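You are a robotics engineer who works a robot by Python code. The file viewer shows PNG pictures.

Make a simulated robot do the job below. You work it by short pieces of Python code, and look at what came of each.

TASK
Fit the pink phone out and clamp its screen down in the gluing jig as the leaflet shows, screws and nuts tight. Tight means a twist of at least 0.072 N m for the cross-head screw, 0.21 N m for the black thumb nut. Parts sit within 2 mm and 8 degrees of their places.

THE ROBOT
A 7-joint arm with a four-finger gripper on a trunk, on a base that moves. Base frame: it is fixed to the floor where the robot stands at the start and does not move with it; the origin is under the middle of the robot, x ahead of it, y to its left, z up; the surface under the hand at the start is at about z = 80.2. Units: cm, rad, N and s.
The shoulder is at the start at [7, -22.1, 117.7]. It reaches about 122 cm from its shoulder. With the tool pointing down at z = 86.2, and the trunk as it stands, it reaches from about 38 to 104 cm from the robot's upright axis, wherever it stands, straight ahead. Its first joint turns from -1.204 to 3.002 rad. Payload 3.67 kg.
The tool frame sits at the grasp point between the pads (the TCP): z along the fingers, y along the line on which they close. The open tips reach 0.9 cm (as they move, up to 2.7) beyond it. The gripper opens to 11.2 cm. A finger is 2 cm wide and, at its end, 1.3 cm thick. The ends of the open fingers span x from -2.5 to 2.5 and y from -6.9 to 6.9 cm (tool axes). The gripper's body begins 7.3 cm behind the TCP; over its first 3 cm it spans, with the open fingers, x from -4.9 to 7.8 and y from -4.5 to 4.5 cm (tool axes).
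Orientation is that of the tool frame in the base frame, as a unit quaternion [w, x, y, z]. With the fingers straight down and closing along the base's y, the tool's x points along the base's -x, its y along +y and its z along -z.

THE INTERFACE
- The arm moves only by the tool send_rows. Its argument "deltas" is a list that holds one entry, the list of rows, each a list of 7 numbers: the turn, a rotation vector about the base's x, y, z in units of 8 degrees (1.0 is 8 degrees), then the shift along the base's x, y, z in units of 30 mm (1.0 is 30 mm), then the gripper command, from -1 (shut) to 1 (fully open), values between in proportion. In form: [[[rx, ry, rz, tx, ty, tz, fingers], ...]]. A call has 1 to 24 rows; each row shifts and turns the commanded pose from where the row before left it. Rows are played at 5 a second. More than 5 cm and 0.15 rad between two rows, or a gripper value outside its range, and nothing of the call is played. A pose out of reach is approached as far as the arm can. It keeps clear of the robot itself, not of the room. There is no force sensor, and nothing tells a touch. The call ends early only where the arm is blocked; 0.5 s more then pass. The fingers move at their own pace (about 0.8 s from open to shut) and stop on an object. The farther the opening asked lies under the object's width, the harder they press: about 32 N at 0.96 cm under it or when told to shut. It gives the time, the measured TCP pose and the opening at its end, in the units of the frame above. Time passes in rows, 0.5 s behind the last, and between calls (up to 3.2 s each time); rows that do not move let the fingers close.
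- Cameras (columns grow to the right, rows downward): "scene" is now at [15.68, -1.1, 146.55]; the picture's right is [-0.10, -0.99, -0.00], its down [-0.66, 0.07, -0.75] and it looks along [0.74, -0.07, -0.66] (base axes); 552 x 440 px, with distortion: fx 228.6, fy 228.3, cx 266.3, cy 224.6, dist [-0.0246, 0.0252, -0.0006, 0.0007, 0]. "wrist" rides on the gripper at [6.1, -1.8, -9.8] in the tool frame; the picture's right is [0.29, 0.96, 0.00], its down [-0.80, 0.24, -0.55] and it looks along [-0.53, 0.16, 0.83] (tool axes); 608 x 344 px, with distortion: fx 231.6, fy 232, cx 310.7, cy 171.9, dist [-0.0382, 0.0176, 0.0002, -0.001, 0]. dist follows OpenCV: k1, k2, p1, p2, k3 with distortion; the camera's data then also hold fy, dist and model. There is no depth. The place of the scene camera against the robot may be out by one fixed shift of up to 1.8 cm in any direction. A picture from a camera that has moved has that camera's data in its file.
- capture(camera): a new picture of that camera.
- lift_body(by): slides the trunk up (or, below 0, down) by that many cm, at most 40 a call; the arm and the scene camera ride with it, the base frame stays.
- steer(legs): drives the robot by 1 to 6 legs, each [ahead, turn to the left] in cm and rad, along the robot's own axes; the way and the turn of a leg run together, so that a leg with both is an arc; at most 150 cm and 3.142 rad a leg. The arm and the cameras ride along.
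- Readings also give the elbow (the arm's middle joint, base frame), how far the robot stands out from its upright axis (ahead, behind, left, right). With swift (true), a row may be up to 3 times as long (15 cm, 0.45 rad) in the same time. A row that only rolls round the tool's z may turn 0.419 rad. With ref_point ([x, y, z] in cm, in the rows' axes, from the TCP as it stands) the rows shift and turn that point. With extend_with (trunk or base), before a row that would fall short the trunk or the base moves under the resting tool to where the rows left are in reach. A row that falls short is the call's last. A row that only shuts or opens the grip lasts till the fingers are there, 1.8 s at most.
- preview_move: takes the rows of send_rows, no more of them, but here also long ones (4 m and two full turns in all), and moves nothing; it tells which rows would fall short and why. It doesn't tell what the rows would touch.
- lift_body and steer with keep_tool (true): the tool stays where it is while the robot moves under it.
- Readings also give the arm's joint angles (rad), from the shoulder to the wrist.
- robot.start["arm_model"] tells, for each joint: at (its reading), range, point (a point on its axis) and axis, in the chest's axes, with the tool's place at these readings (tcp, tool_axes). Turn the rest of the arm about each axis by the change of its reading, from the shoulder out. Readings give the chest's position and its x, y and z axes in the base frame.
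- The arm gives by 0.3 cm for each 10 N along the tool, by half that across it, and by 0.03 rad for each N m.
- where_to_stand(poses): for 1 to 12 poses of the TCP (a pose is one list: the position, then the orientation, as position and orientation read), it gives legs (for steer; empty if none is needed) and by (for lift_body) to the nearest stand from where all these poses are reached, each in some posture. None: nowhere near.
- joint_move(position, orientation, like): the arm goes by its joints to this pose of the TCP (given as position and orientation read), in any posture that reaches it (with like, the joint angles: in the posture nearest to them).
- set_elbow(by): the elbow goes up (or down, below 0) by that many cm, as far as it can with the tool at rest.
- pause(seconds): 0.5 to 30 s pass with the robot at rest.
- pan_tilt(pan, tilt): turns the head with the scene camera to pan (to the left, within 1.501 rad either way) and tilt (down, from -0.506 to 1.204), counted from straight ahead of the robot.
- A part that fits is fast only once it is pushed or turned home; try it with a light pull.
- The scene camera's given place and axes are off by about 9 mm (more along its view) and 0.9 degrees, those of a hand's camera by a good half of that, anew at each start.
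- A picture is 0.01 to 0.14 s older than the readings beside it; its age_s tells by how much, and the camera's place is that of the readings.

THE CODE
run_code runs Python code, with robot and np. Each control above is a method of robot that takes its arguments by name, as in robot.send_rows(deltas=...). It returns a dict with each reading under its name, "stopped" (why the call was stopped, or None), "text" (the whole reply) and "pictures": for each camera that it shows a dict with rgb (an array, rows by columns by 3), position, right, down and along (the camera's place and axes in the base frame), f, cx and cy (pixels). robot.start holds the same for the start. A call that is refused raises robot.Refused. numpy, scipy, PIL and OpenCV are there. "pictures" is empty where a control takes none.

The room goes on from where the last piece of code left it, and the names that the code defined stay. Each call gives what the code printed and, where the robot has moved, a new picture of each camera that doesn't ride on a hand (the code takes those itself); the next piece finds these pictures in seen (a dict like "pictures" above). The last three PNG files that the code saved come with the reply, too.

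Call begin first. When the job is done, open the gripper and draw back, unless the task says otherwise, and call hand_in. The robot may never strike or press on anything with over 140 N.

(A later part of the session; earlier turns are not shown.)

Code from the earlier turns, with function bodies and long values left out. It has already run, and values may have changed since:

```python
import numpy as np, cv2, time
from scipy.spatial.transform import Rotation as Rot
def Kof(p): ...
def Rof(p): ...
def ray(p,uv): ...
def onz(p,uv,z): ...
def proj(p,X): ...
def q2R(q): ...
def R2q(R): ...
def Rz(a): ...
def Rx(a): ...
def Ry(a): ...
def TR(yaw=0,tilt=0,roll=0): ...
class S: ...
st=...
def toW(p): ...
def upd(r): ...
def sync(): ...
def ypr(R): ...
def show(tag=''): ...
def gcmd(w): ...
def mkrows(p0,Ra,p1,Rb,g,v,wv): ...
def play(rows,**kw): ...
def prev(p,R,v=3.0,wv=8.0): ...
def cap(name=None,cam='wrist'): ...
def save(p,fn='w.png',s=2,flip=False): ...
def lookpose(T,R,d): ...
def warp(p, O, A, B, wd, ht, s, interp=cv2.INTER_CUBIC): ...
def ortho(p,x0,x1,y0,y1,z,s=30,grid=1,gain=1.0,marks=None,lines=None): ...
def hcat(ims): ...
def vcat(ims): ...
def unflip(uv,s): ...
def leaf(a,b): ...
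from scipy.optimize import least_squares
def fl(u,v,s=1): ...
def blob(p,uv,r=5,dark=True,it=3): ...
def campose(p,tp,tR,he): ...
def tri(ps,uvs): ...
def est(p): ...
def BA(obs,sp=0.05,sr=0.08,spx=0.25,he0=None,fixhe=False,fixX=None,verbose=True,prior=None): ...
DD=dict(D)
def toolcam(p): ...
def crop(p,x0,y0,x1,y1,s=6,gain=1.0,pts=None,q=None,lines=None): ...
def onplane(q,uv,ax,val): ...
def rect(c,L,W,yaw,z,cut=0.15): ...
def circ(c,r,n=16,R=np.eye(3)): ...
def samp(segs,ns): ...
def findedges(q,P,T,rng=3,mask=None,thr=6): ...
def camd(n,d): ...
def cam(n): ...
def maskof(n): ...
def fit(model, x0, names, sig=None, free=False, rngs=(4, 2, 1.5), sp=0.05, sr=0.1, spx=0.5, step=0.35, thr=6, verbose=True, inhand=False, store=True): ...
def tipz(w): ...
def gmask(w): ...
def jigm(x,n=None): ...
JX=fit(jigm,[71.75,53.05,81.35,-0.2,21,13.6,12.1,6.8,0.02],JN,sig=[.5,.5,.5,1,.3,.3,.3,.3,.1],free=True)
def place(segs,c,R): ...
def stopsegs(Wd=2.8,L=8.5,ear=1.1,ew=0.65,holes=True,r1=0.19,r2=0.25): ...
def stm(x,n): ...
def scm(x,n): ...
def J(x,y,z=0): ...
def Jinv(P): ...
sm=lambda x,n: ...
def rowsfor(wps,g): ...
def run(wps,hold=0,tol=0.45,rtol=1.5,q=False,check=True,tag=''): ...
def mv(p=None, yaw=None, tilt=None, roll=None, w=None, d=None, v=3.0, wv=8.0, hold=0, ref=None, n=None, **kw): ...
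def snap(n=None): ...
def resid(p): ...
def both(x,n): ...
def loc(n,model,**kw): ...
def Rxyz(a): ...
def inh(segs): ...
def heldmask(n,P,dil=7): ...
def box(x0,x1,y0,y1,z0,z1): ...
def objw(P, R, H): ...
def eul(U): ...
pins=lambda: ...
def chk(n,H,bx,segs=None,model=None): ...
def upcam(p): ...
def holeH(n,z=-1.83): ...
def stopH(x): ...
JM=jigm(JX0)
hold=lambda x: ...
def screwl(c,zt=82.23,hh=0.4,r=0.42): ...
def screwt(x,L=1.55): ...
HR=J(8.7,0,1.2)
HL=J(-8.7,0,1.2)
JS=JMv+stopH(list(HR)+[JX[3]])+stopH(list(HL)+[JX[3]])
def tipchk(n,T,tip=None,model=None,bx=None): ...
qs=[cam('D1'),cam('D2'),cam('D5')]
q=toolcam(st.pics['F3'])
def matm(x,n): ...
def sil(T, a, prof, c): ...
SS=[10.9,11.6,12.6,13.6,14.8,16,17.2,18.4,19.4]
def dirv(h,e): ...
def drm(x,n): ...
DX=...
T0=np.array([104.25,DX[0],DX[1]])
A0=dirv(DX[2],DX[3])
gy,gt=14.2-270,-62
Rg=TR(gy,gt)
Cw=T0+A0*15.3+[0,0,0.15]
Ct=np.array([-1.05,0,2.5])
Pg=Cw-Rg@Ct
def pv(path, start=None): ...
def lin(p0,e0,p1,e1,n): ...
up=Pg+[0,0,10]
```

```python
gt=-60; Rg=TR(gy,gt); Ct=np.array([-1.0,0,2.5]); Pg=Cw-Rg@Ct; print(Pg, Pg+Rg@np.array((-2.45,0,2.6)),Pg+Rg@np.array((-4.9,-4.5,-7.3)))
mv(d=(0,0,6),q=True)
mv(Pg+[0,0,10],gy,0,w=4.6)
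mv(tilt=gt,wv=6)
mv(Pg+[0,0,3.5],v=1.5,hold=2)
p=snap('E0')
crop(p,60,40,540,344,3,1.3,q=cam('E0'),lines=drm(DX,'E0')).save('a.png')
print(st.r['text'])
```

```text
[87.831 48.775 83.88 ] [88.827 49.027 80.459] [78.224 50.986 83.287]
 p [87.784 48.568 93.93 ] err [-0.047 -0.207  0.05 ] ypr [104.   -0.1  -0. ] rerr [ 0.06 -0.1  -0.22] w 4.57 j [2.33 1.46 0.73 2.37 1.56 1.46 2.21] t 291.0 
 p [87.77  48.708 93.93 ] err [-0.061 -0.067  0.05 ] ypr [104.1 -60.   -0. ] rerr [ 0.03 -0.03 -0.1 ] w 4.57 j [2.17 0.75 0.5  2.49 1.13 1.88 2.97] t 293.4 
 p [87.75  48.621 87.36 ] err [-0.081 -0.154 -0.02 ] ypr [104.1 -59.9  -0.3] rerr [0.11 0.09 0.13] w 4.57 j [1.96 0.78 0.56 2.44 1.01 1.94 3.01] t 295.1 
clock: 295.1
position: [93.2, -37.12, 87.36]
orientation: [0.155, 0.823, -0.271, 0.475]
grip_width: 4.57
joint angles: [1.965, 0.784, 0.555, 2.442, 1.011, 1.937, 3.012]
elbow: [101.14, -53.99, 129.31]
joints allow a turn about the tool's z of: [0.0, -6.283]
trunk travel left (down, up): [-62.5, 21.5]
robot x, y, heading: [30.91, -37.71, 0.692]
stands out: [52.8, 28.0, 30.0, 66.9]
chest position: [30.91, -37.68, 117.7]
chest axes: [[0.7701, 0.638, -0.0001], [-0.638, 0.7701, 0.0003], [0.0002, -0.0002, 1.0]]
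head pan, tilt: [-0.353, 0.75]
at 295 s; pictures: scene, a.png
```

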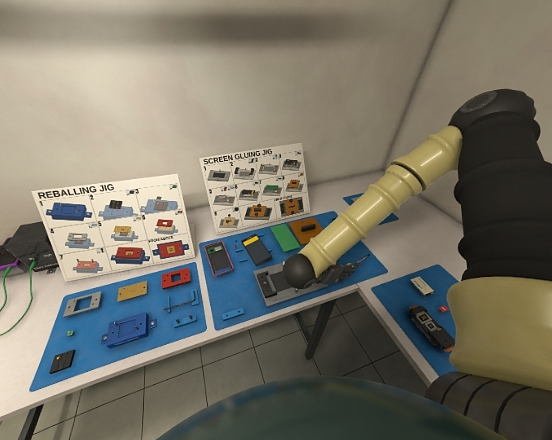

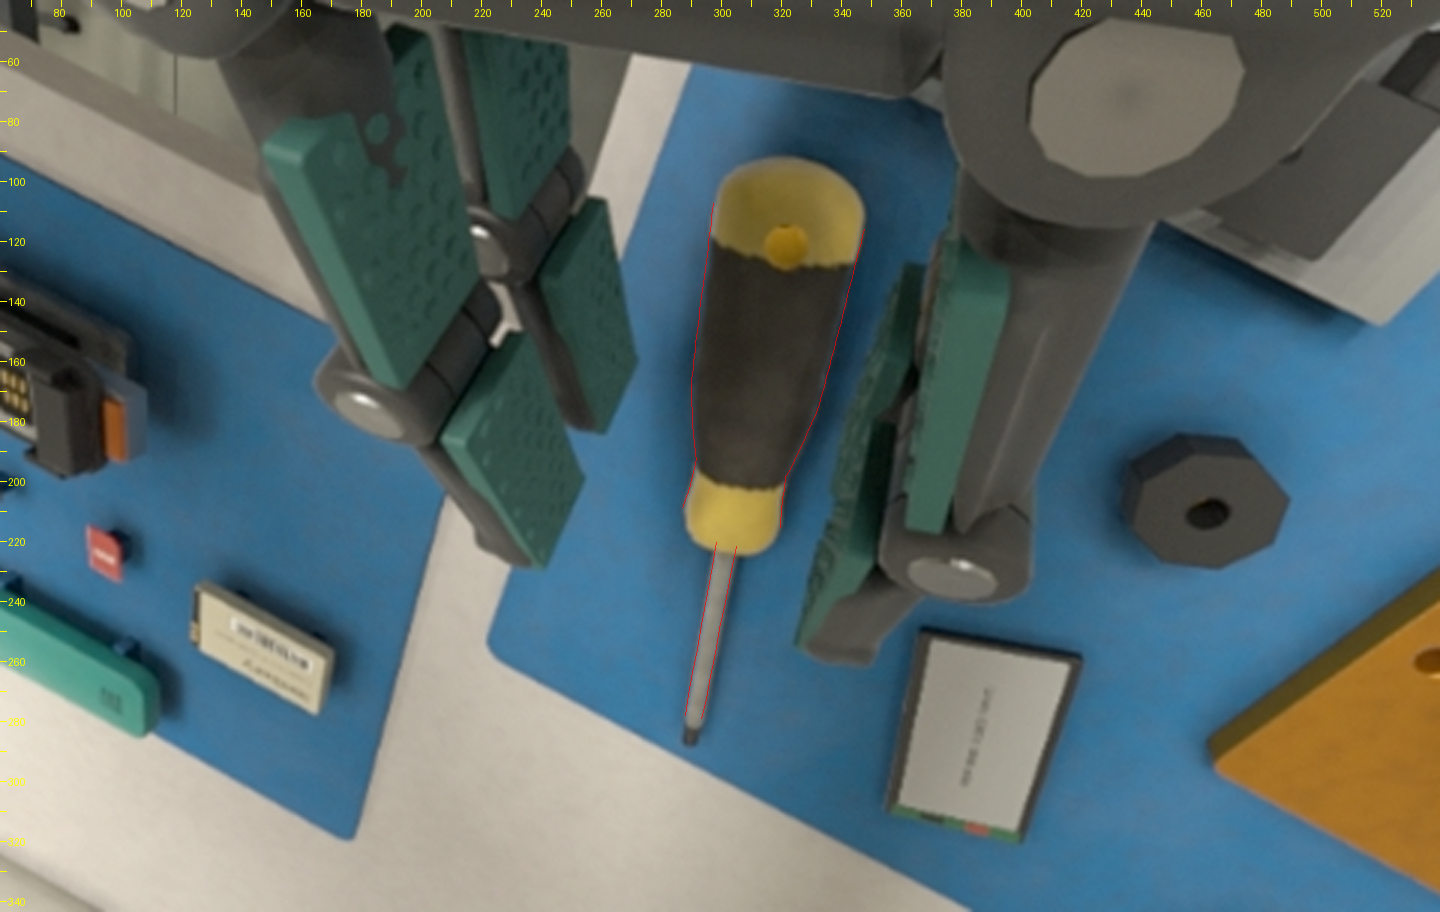

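```python
mv(Pg+[0,0.05,1],v=0.8,hold=1)
mv(Pg+[0,0.05,0],v=0.4,hold=2)
p=snap('E1')
crop(p,60,40,540,344,3,1.3,q=cam('E1'),lines=drm(DX,'E1')).save('a.png')
```

```text
p [87.758 48.615 84.87 ] err [-0.073 -0.21  -0.01 ] ypr [104.1 -59.9  -0.3] rerr [0.11 0.09 0.13] w 4.57 j [1.88 0.8  0.58 2.41 0.96 1.96 3.02] t 296.3 
 p [87.781 48.674 83.76 ] err [-0.051 -0.151 -0.12 ] ypr [104.1 -59.9  -0.3] rerr [0.11 0.09 0.13] w 4.57 j [1.84 0.81 0.6  2.4  0.94 1.96 3.01] t 297.3
at 297 s; pictures: scene, a.png
```

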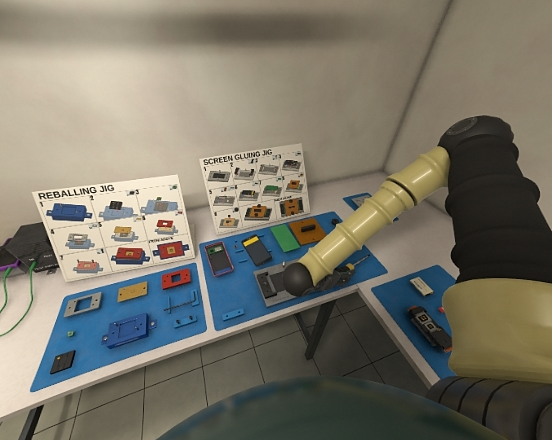

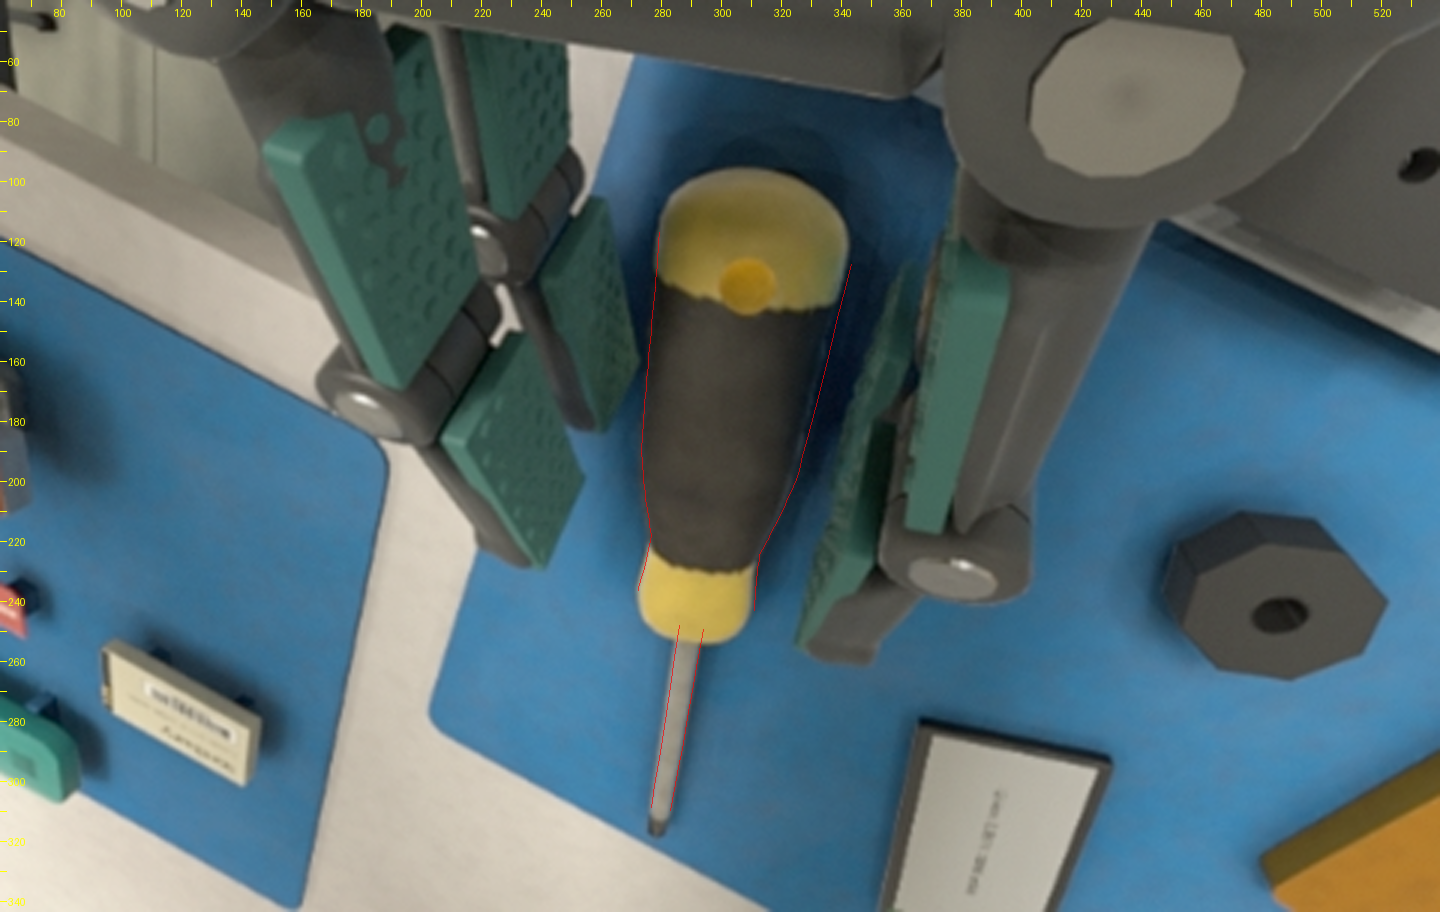

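```python
mv(w=3.4,hold=2,q=True)
mv(w=1.8,hold=4); snap('E2')
mv(d=(0,0,1.5),v=0.4,hold=2); snap('E3')
mv(d=(0,0,3),v=0.8,hold=4); snap('E4')
hcat([crop(st.pics[n],220,80,380,344,3.3,1.3) for n in ('E2','E3','E4')]).save('a.png')
```

```text
p [87.843 48.687 83.88 ] err [ 0.012 -0.138 -0.   ] ypr [104.1 -59.8  -0.1] rerr [-0.03  0.24 -0.05] w 3.35 j [1.84 0.8  0.6  2.4  0.94 1.97 3.01] t 299.7 
 p [87.686 48.7   85.4  ] err [-0.146 -0.125  0.02 ] ypr [104.2 -59.7  -0.1] rerr [-0.02  0.31  0.13] w 3.35 j [1.87 0.82 0.61 2.42 0.96 1.97 3.  ] t 301.1 
 p [87.79  48.654 88.34 ] err [-0.042 -0.172 -0.04 ] ypr [104.2 -59.7  -0.1] rerr [-0.02  0.31  0.13] w 3.35 j [2.   0.78 0.55 2.45 1.03 1.93 3.  ] t 302.8
at 303 s; pictures: scene, a.png
```

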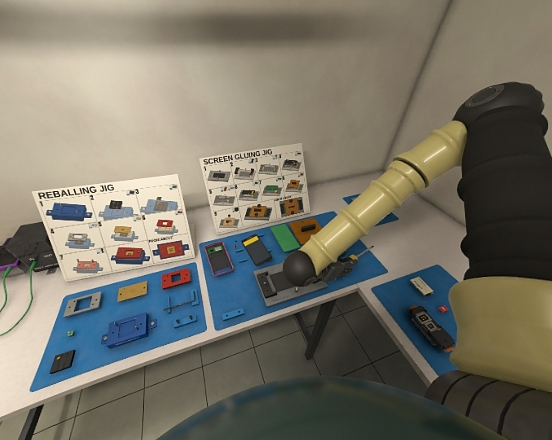

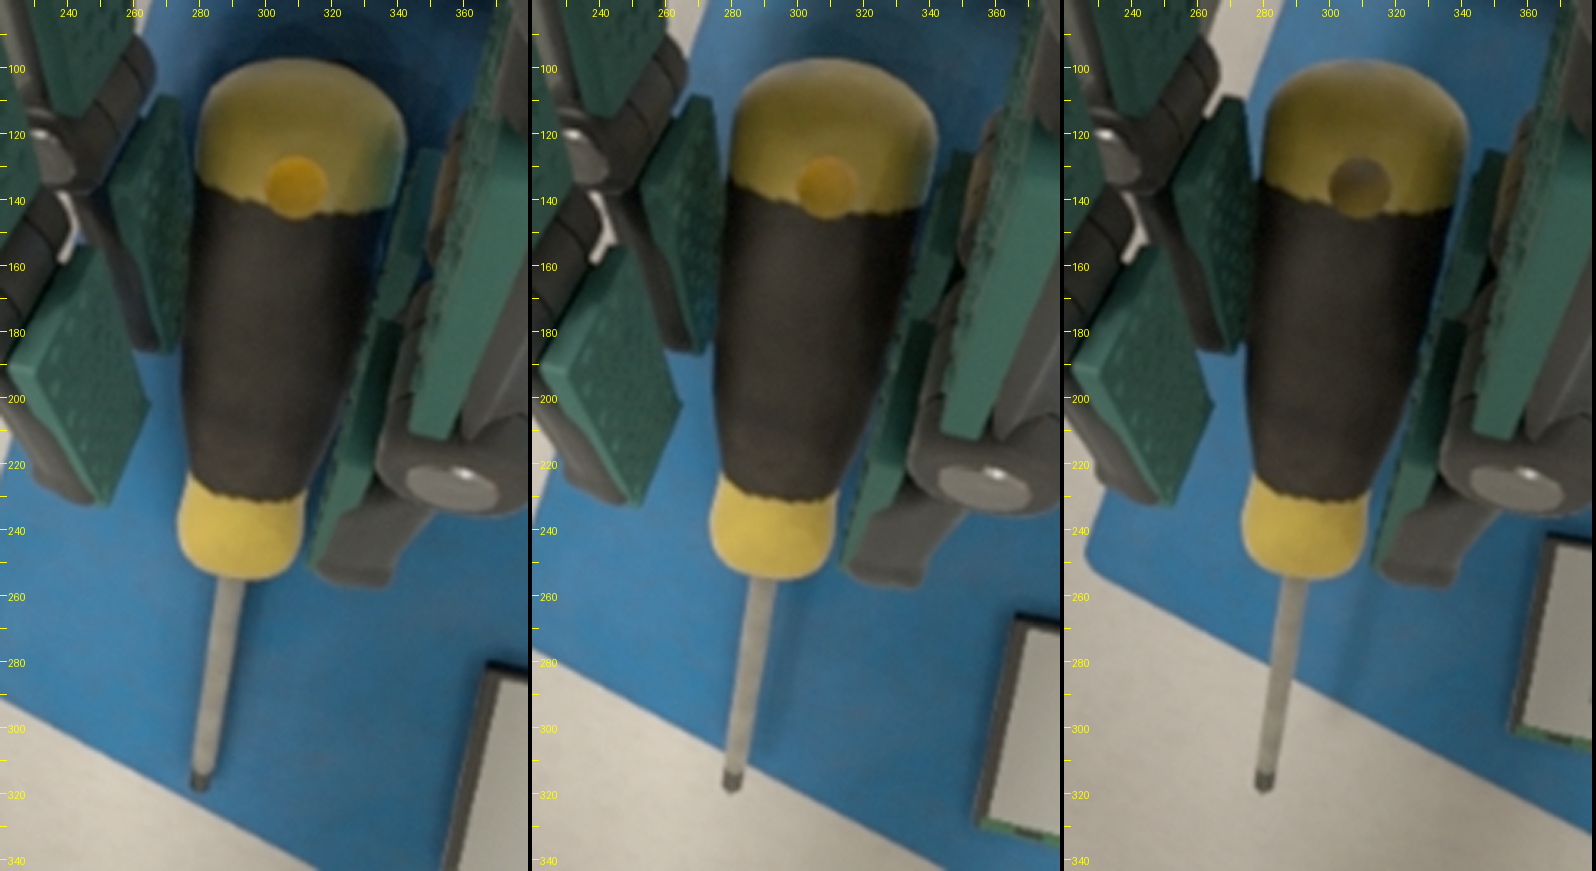

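```python
p=st.pics['E2']; q=toolcam(p)
Tt=p['eR'].T@(np.array([104.24,52.94,80.7])-p['ep']); At=p['eR'].T@A0; print(Tt,At,np.degrees(np.arctan2(-At[0],-At[2])))
print('pix',np.array([607,343])-proj(q,Tt))
def drt(x,n):
    a=Rx(x[3])@Ry(x[4])@At
    return sil(x[:3],a,[[(1.8,0.294),(8.5,0.294)],list(zip(SS,DX[5:]*x[5]))],q['position'])
st.pics['E4']['mask']=np.zeros((344,608),bool)
x=fit(drt,list(Tt)+[0,0,0.97],['E4'],inhand=True,sig=[.05,.2,.05,1,.5,.03],thr=4)
At=Rx(x[3])@Ry(x[4])@At
d=ray(q,fl(280,318.3))[0]; Tt2=q['position']+d*((Tt-q['position'])@d); print(Tt2,At)
crop(st.pics['E4'],220,80,380,344,3.3,1.3,q=q,lines=drt(np.r_[x[:3],0,0,x[5]],0),pts=[Tt2]).save('a.png')
mv(d=(0,0,15),v=2)
sol=least_squares(lambda e: (TR(0,e[0],e[1])@At)[:2],[26,0]).x; print(sol)
DT,DR=sol
mv(yaw=gy+20,tilt=-20,wv=6)
mv((80,50,104),yaw=-200,tilt=DT,roll=DR,wv=6,hold=2)
p=snap('E5'); save(p,flip=True)
```

```text
[ 5.734 -0.072 16.24 ] [-0.453  0.001 -0.891] 26.9683012167645
pix [[279.105 318.993]]
fit [ 5.772 -0.148 16.255  0.519 -0.392  0.97 ] sd [0.045 0.014 0.049 0.087 0.329 0.009]
   E4 n 71 med 0.22 
[ 5.656 -0.135 16.244] [-0.447  0.01  -0.894]
Traceback (most recent call last):
  File "code52", line 12, in <module>
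    mv(d=(0,0,15),v=2)
    ~~^^^^^^^^^^^^^^^^
RuntimeError: preview: would fall short: row 6, 7 (row 6: joint 4 at its end (1 is at the shoulder); short by 1.9 cm and 0.0 rad; the last pose is in reach with the trunk moved by 10.0 cm; with extend_with the robot looks for a place from which the rows are in reach)
at 303 s; pictures: scene, a.png
```

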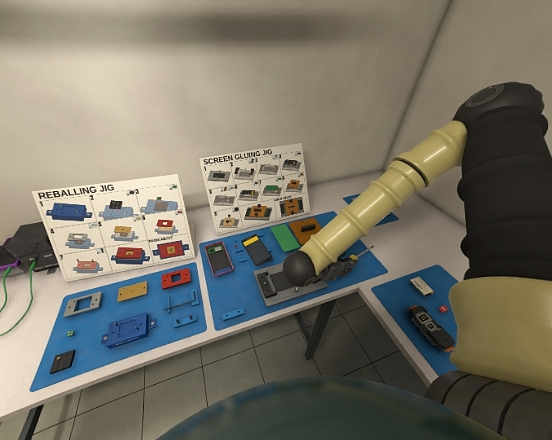

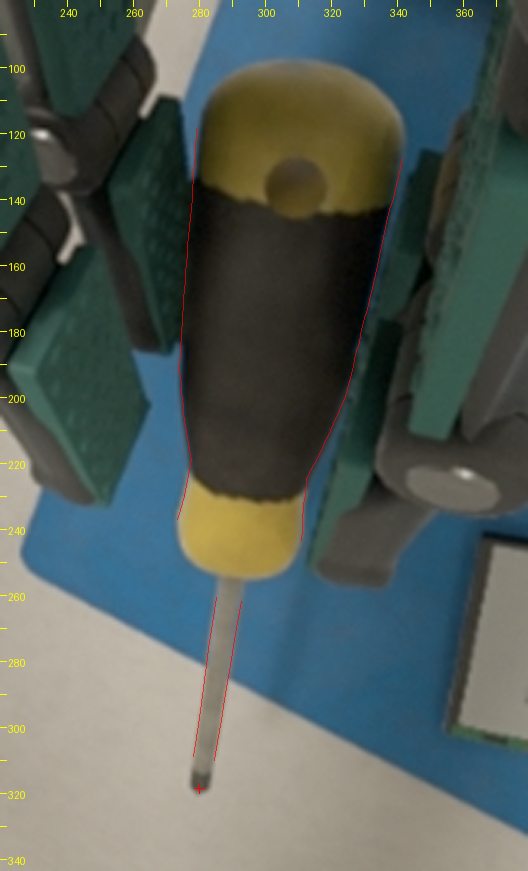

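```python
c0=np.array(st.r['chest position']); p0=st.p.copy()
r=upd(robot.lift_body(by=14)); print(r['text'])
r=upd(robot.steer(legs=[[-10,0]])); print(r['text'])
print(st.p,ypr(st.R),st.cp)
```

```text
clock: 305.0
position: [93.16, -36.98, 102.37]
orientation: [0.155, 0.824, -0.271, 0.473]
grip_width: 3.35
joint angles: [1.997, 0.778, 0.546, 2.449, 1.03, 1.927, 3.005]
elbow: [101.01, -54.4, 144.95]
trunk travel left (down, up): [-76.5, 7.5]
robot x, y, heading: [30.91, -37.71, 0.692]
stands out: [52.7, 28.0, 30.0, 66.8]
chest position: [31.04, -37.68, 131.74]
chest axes: [[0.7701, 0.6379, -0.0002], [-0.6379, 0.7701, 0.0009], [0.0007, -0.0005, 1.0]]
head pan, tilt: [-0.353, 0.75]
clock: 306.8
position: [85.71, -43.31, 102.35]
orientation: [0.155, 0.824, -0.271, 0.473]
grip_width: 3.35
joint angles: [1.998, 0.78, 0.546, 2.449, 1.03, 1.927, 3.005]
elbow: [92.94, -60.47, 144.87]
trunk travel left (down, up): [-76.5, 7.5]
robot x, y, heading: [23.31, -43.36, 0.693]
stands out: [52.7, 28.0, 30.0, 66.8]
chest position: [23.35, -44.04, 131.66]
chest axes: [[0.7694, 0.6388, -0.0007], [-0.6388, 0.7694, 0.0006], [0.0009, 0.0, 1.0]]
head pan, tilt: [-0.353, 0.75]
[ 87.798  38.904 102.35 ] [104.236 -59.697  -0.105] [87.831 48.825 88.38 ]
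at 307 s; pictures: scene
```

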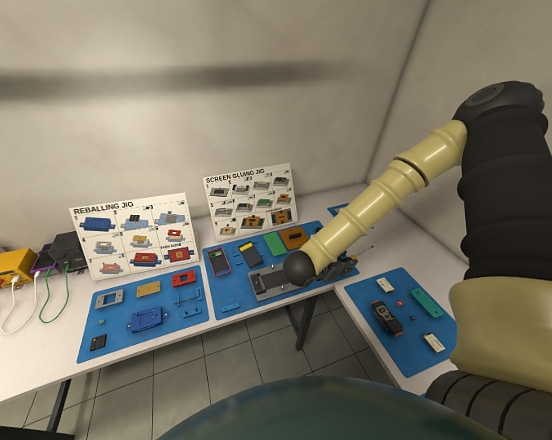

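```python
st.cp=np.array([87.82,38.93,102.37])
sol=least_squares(lambda e: (TR(0,e[0],e[1])@At)[:2],[26,0]).x; print(sol)
DT,DR=sol
mv((86,46,104),yaw=gy+20,tilt=-30,wv=6)
mv((82,50,105),yaw=-200,tilt=DT,roll=DR,wv=6,hold=2)
p=snap('E5'); save(p,flip=True)
TP=np.array([5.70,-0.13,16.24])
print('tip',st.p+st.R@TP)
```

```text
[26.576  0.61 ]
 p [ 86.064  45.724 104.06 ] err [ 0.064 -0.276  0.06 ] ypr [124.2 -29.7  -0.2] rerr [-0.02  0.35  0.14] w 3.35 j [2.24 1.05 0.57 2.4  1.07 1.4  2.32] t 309.3 
 p [ 81.986  49.914 104.94 ] err [-0.014 -0.086 -0.06 ] ypr [160.   26.6   0.4] rerr [ 0.05  0.17 -0.07] w 3.35 j [2.1  0.99 0.74 1.91 2.15 1.37 0.98] t 312.3 
tip [81.232 47.879 87.866]
at 312 s; pictures: scene, w.png
```

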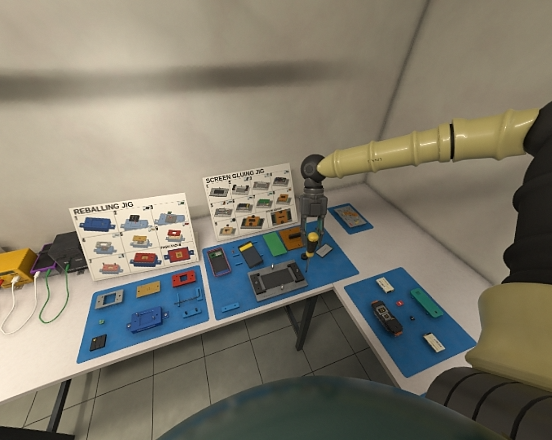

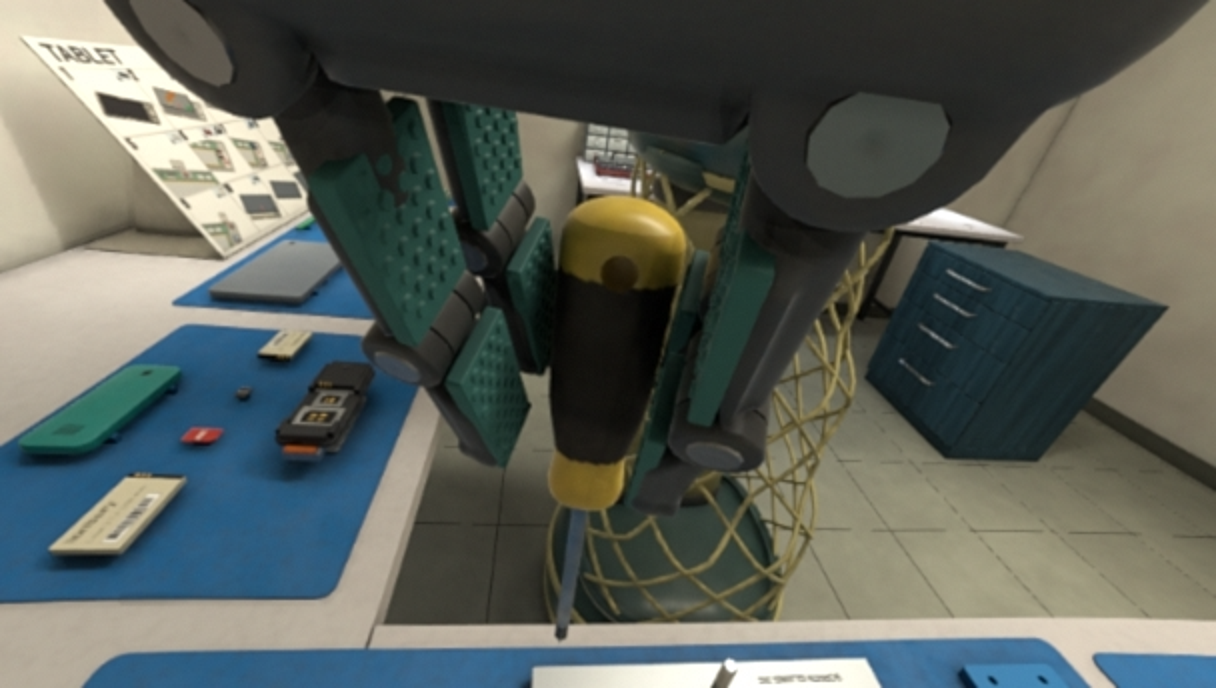

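```python
def conepath(T,y0,y1,n):
    return [(T-TR(y,DT,DR)@TP,(y,DT,DR)) for y in np.linspace(y0,y1,n)]
SR=HR+[0,0,0.68]; SLf=HL+[0,0,0.62]
mv(SR+[0,0,3],ref=TP,hold=1)
pv(conepath(SR+[0,0,1],-200,-300,6)+conepath(SR+[0,0,1],-280,80,18))
def dmask(n):
    p=st.pics[n]; m=np.zeros((344,608),np.uint8); q=toolcam(p)
    for s0,s1,r in ((0,10.5,.45),(10.3,21,1.7)):
        P=np.array([TP+At*s+r*np.array([np.cos(a)*.89,np.sin(a),-np.cos(a)*.45]) for s in (s0,s1) for a in np.arange(8)*np.pi/4])
        cv2.fillConvexPoly(m,cv2.convexHull(np.round(proj(q,P)).astype(np.int32)),1)
    p['mask']=gmask(p['w'])|(cv2.dilate(m,np.ones((5,5),np.uint8))>0)
ims=[]
for i,y in enumerate((-200,-110,-20,40)):
    mv(SR+[0,0,1.2],yaw=y,ref=TP,hold=2); n='E%d'%(6+i); p=snap(n); dmask(n)
    ims.append(crop(p,100,220,560,344,3.3,1.4,q=cam(n),lines=JS+circ(SR,.42)))
vcat(ims).save('a.png')
```

```text
p [ 81.174  54.907 103.16 ] err [-0.048 -0.146 -0.109] ypr [160.   26.6   0.4] rerr [ 0.05  0.17 -0.07] w 3.35 j [2.02 0.91 0.78 1.78 2.18 1.37 0.93] t 313.4 
every row is in reach
 p [ 81.217  54.833 101.4  ] err [-0.005 -0.219 -0.069] ypr [160.   26.6   0.4] rerr [ 0.05  0.17 -0.07] w 3.35 j [2.   0.9  0.77 1.77 2.17 1.34 0.92] t 314.2 
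 p [ 78.496  53.623 101.4  ] err [ 0.026 -0.079 -0.069] ypr [-110.5   26.6    0.7] rerr [ 0.05  0.   -0.43] w 3.35 j [ 2.01  0.74  0.77  2.    1.63  1.46 -0.1 ] t 317.1 
 p [ 79.829  50.736 101.39 ] err [ 0.009 -0.213 -0.079] ypr [-20.   26.9   0.3] rerr [ 0.24 -0.33 -0.09] w 3.35 j [ 2.22  0.98  0.53  2.35  0.95  1.06 -1.29] t 320.1 
 p [ 81.982  51.235 101.34 ] err [ 0.034 -0.132 -0.129] ypr [40.  26.8  0.6] rerr [0.16 0.15 0.05] w 3.35 j [ 2.5   0.98  0.13  2.23  1.44  0.38 -2.81] t 322.5
at 322 s; pictures: scene, a.png
```

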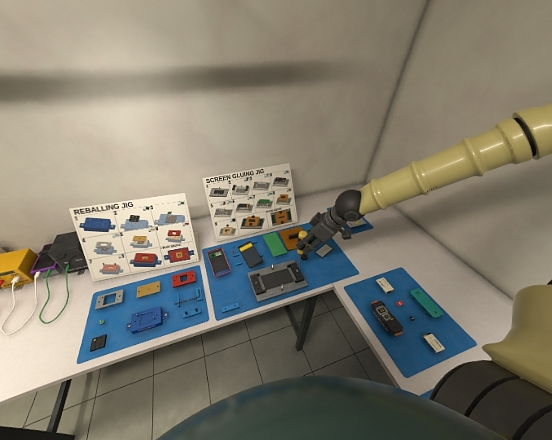

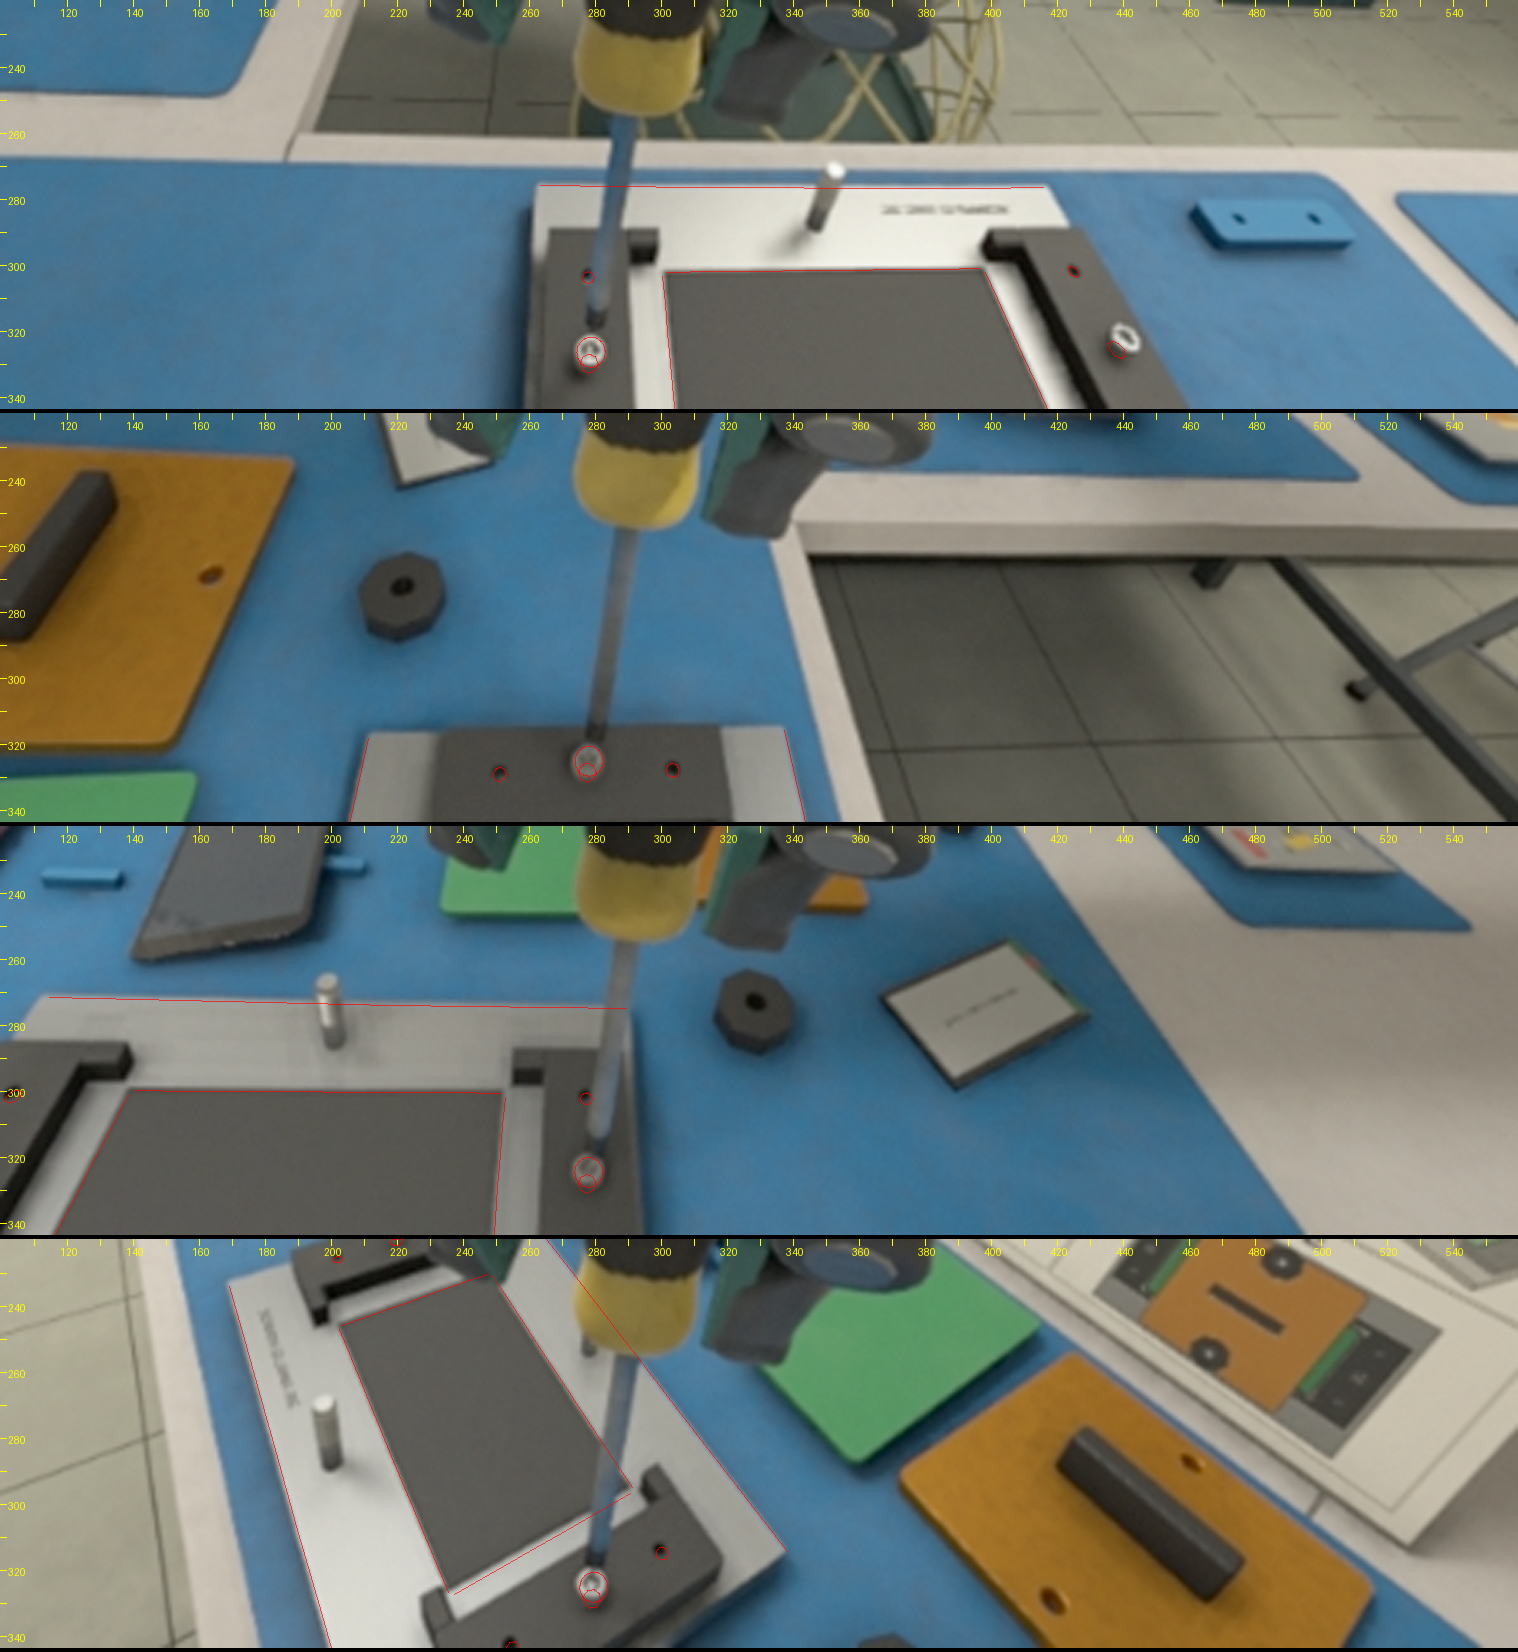

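```python
def quietloc(n,model,**kw):
    kw.setdefault('thr',4)
    fit(lambda x,n: model,[],[n],free=True,sp=0.1,sr=0.15,verbose=False,**kw)
    p=st.pics[n]; d=DD[n]; return p['ep']+d[:3],Rot.from_rotvec(np.radians(d[3:])).as_matrix()@p['eR']
def jigvis(n):
    # jig edges that the stops do not hide
    S=[[J(-10.3,6.83),J(10.3,6.83)],[J(-10.3,-6.80),J(10.3,-6.80)]]
    S=[JM[0],JM[2],JM[4],JM[6],JM[5],JM[7]]
    for sx in (-1,1):
        S+=[np.array([J(sx*10.524+.018,y0+.015),J(sx*10.524+.018,y1+.015)]) for y0,y1 in ((-6.6,-5.3),(5.3,6.6))]
        for sy in (-1,1): S+=circ(J(sx*8.7,sy*2.6,1.2),.2,8)
    return S
def dchk(n,T,new=True):
    if new: snap(n)
    dmask(n); P,R=quietloc(n,jigvis(n)); p=st.pics[n]
    tip=P+R@TP; ct=p['cp']+p['cR']@TP
    print(n,'yaw %.1f'%ypr(R)[0],'tip-T',tip-T,'tip-cmd',tip-ct,'rot',Rot.from_matrix(R@p['cR'].T).as_rotvec(degrees=True).round(2),'w',p['w']); return tip-T
for n in ('E6','E7','E8','E9'): dchk(n,SR,False)
mv(SR+[0,0,1.2],yaw=10,ref=TP,hold=1,q=True); e=dchk('E10',SR)
mv(d=(-e[0],-e[1],0.3-e[2]),v=0.3,hold=1,q=True); e=dchk('E11',SR)
def dview(ns,fn='a.png',g=1.5): hcat([crop(st.pics[n],262,295,298,340,9,g) for n in ns]).save(fn)
dview(['E10','E11'])
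```

```text
E6 yaw 160.1 tip-T [-0.01  -0.061  1.116] tip-cmd [-0.01  -0.061 -0.084] rot [ 0.15  0.17 -0.05] w 3.35
E7 yaw -110.4 tip-T [-0.023 -0.093  1.098] tip-cmd [-0.023 -0.093 -0.102] rot [ 0.02  0.01 -0.4 ] w 3.35
E8 yaw -20.0 tip-T [ 0.148 -0.13   1.05 ] tip-cmd [ 0.148 -0.13  -0.15 ] rot [ 0.18 -0.35 -0.18] w 3.35
E9 yaw 40.0 tip-T [ 0.075 -0.003  1.017] tip-cmd [ 0.075 -0.003 -0.183] rot [0.25 0.23 0.01] w 3.35
E10 yaw 10.1 tip-T [0.128 0.046 1.075] tip-cmd [ 0.128  0.046 -0.125] rot [ 0.44 -0.1   0.01] w 3.35
E11 yaw 10.1 tip-T [-0.069 -0.032  0.258] tip-cmd [ 0.06   0.015 -0.166] rot [ 0.38 -0.09  0.02] w 3.35
at 325 s; pictures: scene, a.png
```

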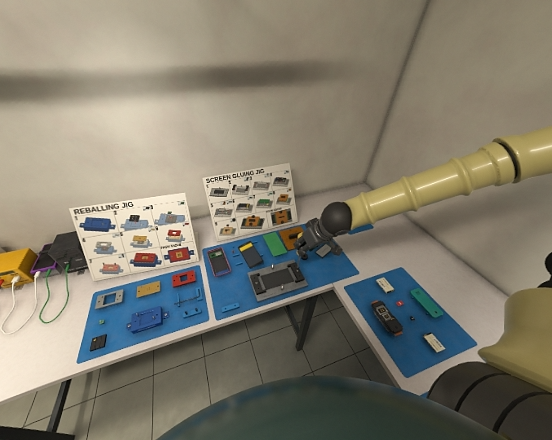

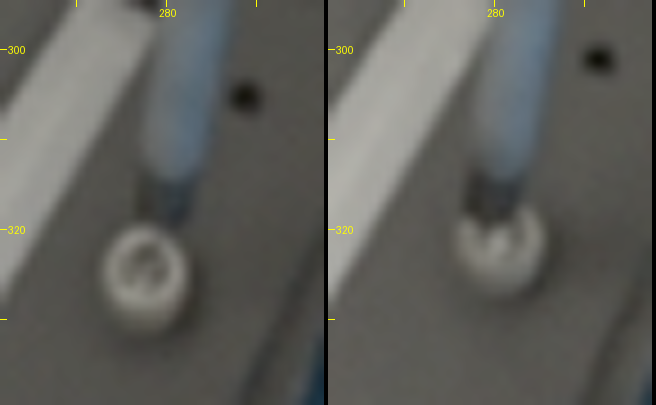

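```python
mv(d=(0.05,0.02,-0.25),v=0.2,hold=1,q=True); e=dchk('E12',SR)
mv(d=(0,0,-0.2),v=0.2,hold=1,q=True); e=dchk('E13',SR)
mv(d=(0,0,-0.2),v=0.2,hold=1,q=True); e=dchk('E14',SR)
dview(['E12','E13','E14'])
```

```text
E12 yaw 10.1 tip-T [-0.01  -0.017  0.082] tip-cmd [ 0.068  0.009 -0.093] rot [ 0.37 -0.09  0.  ] w 3.35
E13 yaw 10.1 tip-T [ 0.023  0.081 -0.085] tip-cmd [ 0.101  0.108 -0.06 ] rot [ 0.6  -0.09 -0.04] w 3.35
E14 yaw 10.2 tip-T [ 0.021  0.103 -0.128] tip-cmd [0.099 0.129 0.097] rot [ 0.91 -0.14  0.04] w 3.35
at 326 s; pictures: scene, a.png
```

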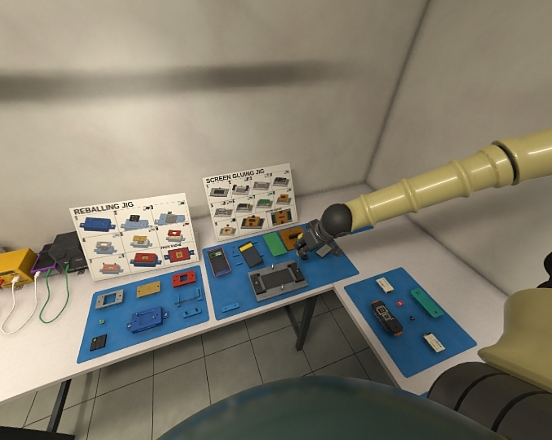

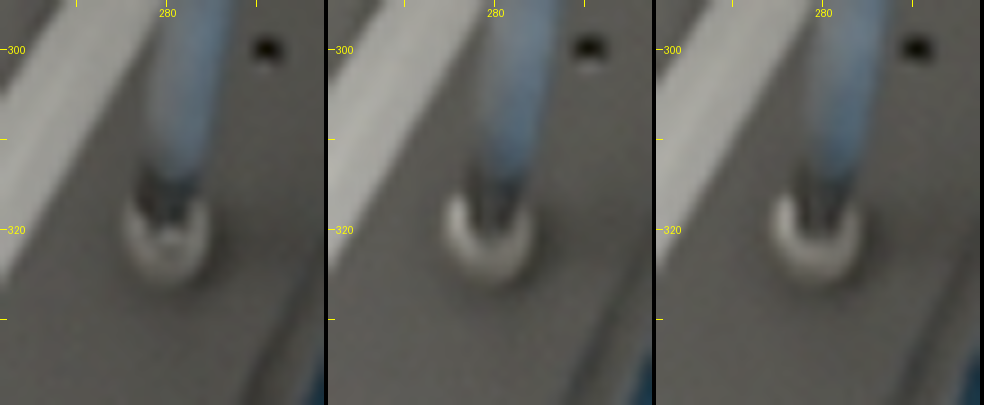

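```python
ns=[]
for i,y in enumerate((0,-10,-20,-35,-50)):
    mv(yaw=y,ref=TP,wv=4,hold=1,q=True,rtol=2); n='E%d'%(15+i); e=dchk(n,SR); ns.append(n)
dview(ns)
```

```text
E15 yaw -0.0 tip-T [ 0.02   0.03  -0.145] tip-cmd [0.098 0.057 0.08 ] rot [ 0.7  -0.19 -0.13] w 3.35
E16 yaw -9.8 tip-T [ 0.029 -0.057 -0.17 ] tip-cmd [ 0.107 -0.03   0.055] rot [ 0.46 -0.3   0.13] w 3.35
E17 yaw -19.4 tip-T [ 0.028 -0.105 -0.124] tip-cmd [ 0.106 -0.078  0.101] rot [ 0.6  -0.43  0.45] w 3.35
E18 yaw -34.9 tip-T [ 0.001 -0.069 -0.216] tip-cmd [ 0.079 -0.043  0.009] rot [ 0.73 -0.17  0.28] w 3.35
E19 yaw -50.1 tip-T [-0.059 -0.091 -0.185] tip-cmd [ 0.019 -0.065  0.04 ] rot [0.49 0.01 0.06] w 3.35
at 332 s; pictures: scene, a.png
```

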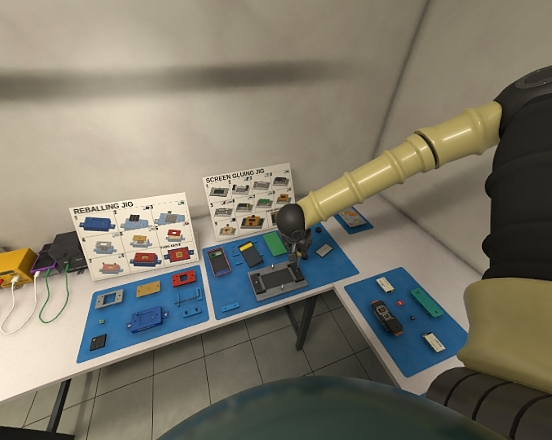

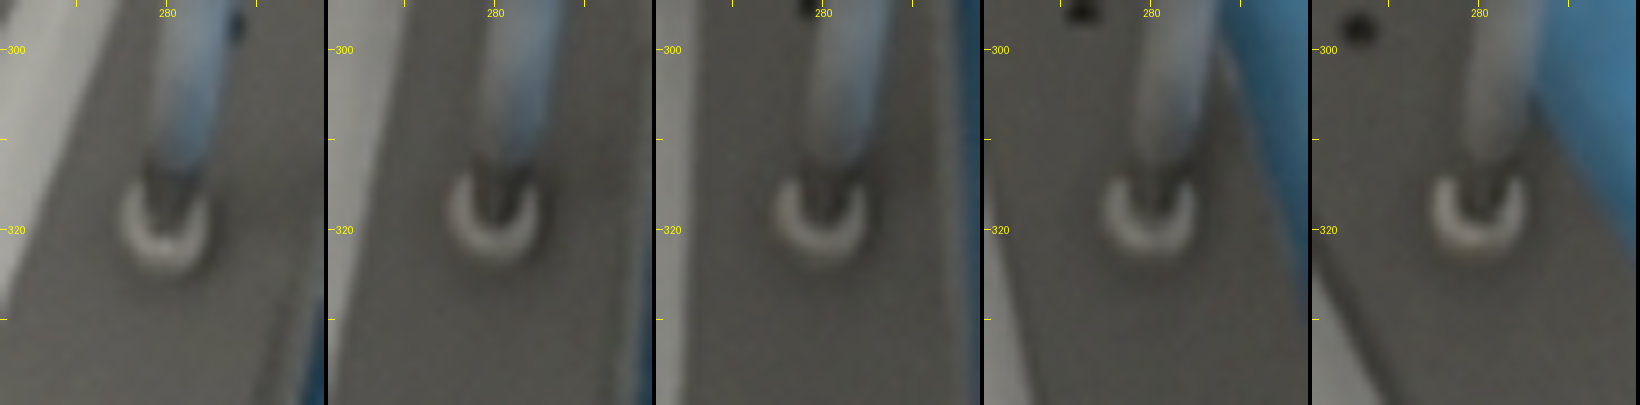

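```python
mv(d=(0,0,-0.1),q=True,rtol=2)
ns=[]
for i,y in enumerate((-85,-120,-155,-190,-225,-260)):
    mv(yaw=y,d=(0,0,-0.012),ref=TP,wv=5,hold=1,q=True,rtol=2,tol=0.6); n='E%d'%(20+i); e=dchk(n,SR); ns.append(n)
hcat([crop(st.pics[n],264,298,296,336,8,1.5) for n in ns]).save('a.png')
show()
```

```text
E20 yaw -85.1 tip-T [ 0.001 -0.045 -0.24 ] tip-cmd [ 0.079 -0.018  0.097] rot [ 0.47 -0.46  0.15] w 3.35
E21 yaw -119.9 tip-T [-0.005 -0.069 -0.225] tip-cmd [ 0.074 -0.043  0.124] rot [ 0.18 -0.33  0.24] w 3.35
E22 yaw -155.0 tip-T [-0.008 -0.2   -0.223] tip-cmd [ 0.07  -0.174  0.138] rot [-0.3  -0.25  0.07] w 3.35
E23 yaw 170.4 tip-T [-0.142 -0.18  -0.185] tip-cmd [-0.064 -0.153  0.188] rot [-0.16  0.56  0.11] w 3.35
E24 yaw 135.0 tip-T [-0.208 -0.052 -0.197] tip-cmd [-0.13  -0.026  0.188] rot [-0.22  0.56 -0.1 ] w 3.35
E25 yaw 100.1 tip-T [-0.165  0.082 -0.256] tip-cmd [-0.087  0.108  0.141] rot [ 0.43  0.37 -0.1 ] w 3.35
 p [ 82.51   53.271 100.04 ] err [-0.06  -0.122  0.168] ypr [100.   26.9   0.1] rerr [ 0.41  0.36 -0.22] w 3.35 j [2.08 1.15 0.7  1.94 2.13 0.94 1.83] t 343.7
at 344 s; pictures: scene, a.png
```

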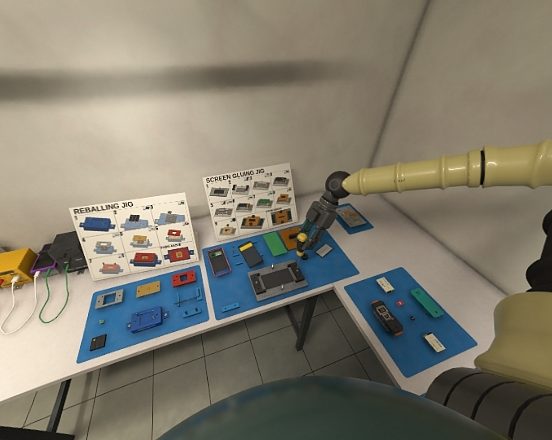

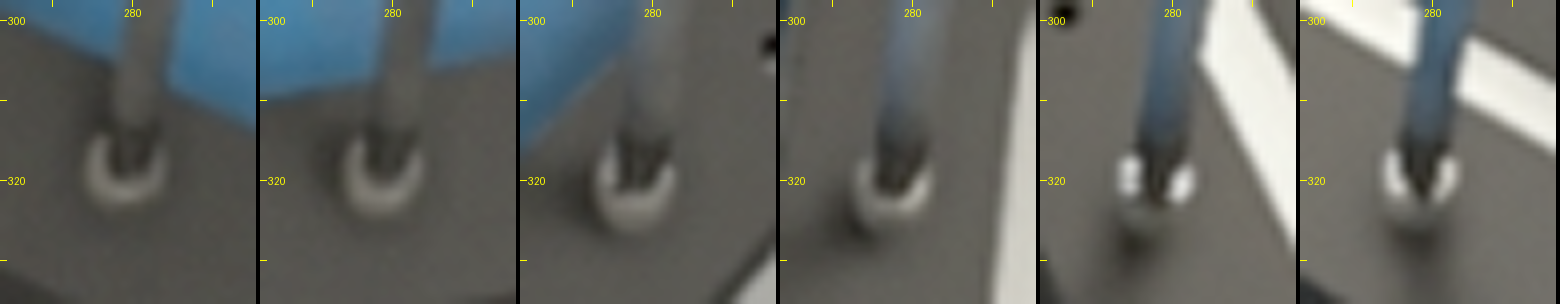

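```python
mv(d=(0,0,0.5),v=0.25,q=True,rtol=2); mv(d=(0,0,1.5),v=0.8,hold=1,q=True)
e=dchk('E26',SR)
hcat([crop(st.pics[n],250,90,360,344,3.5,1.5) for n in ('E9','E25','E26')]+[crop(st.pics['E26'],262,300,298,344,12,1.3)]).save('a.png')
```

```text
E26 yaw 100.0 tip-T [-0.016 -0.054  1.591] tip-cmd [ 0.062 -0.027 -0.012] rot [ 0.06  0.11 -0.06] w 3.35
at 345 s; pictures: scene, a.png
```

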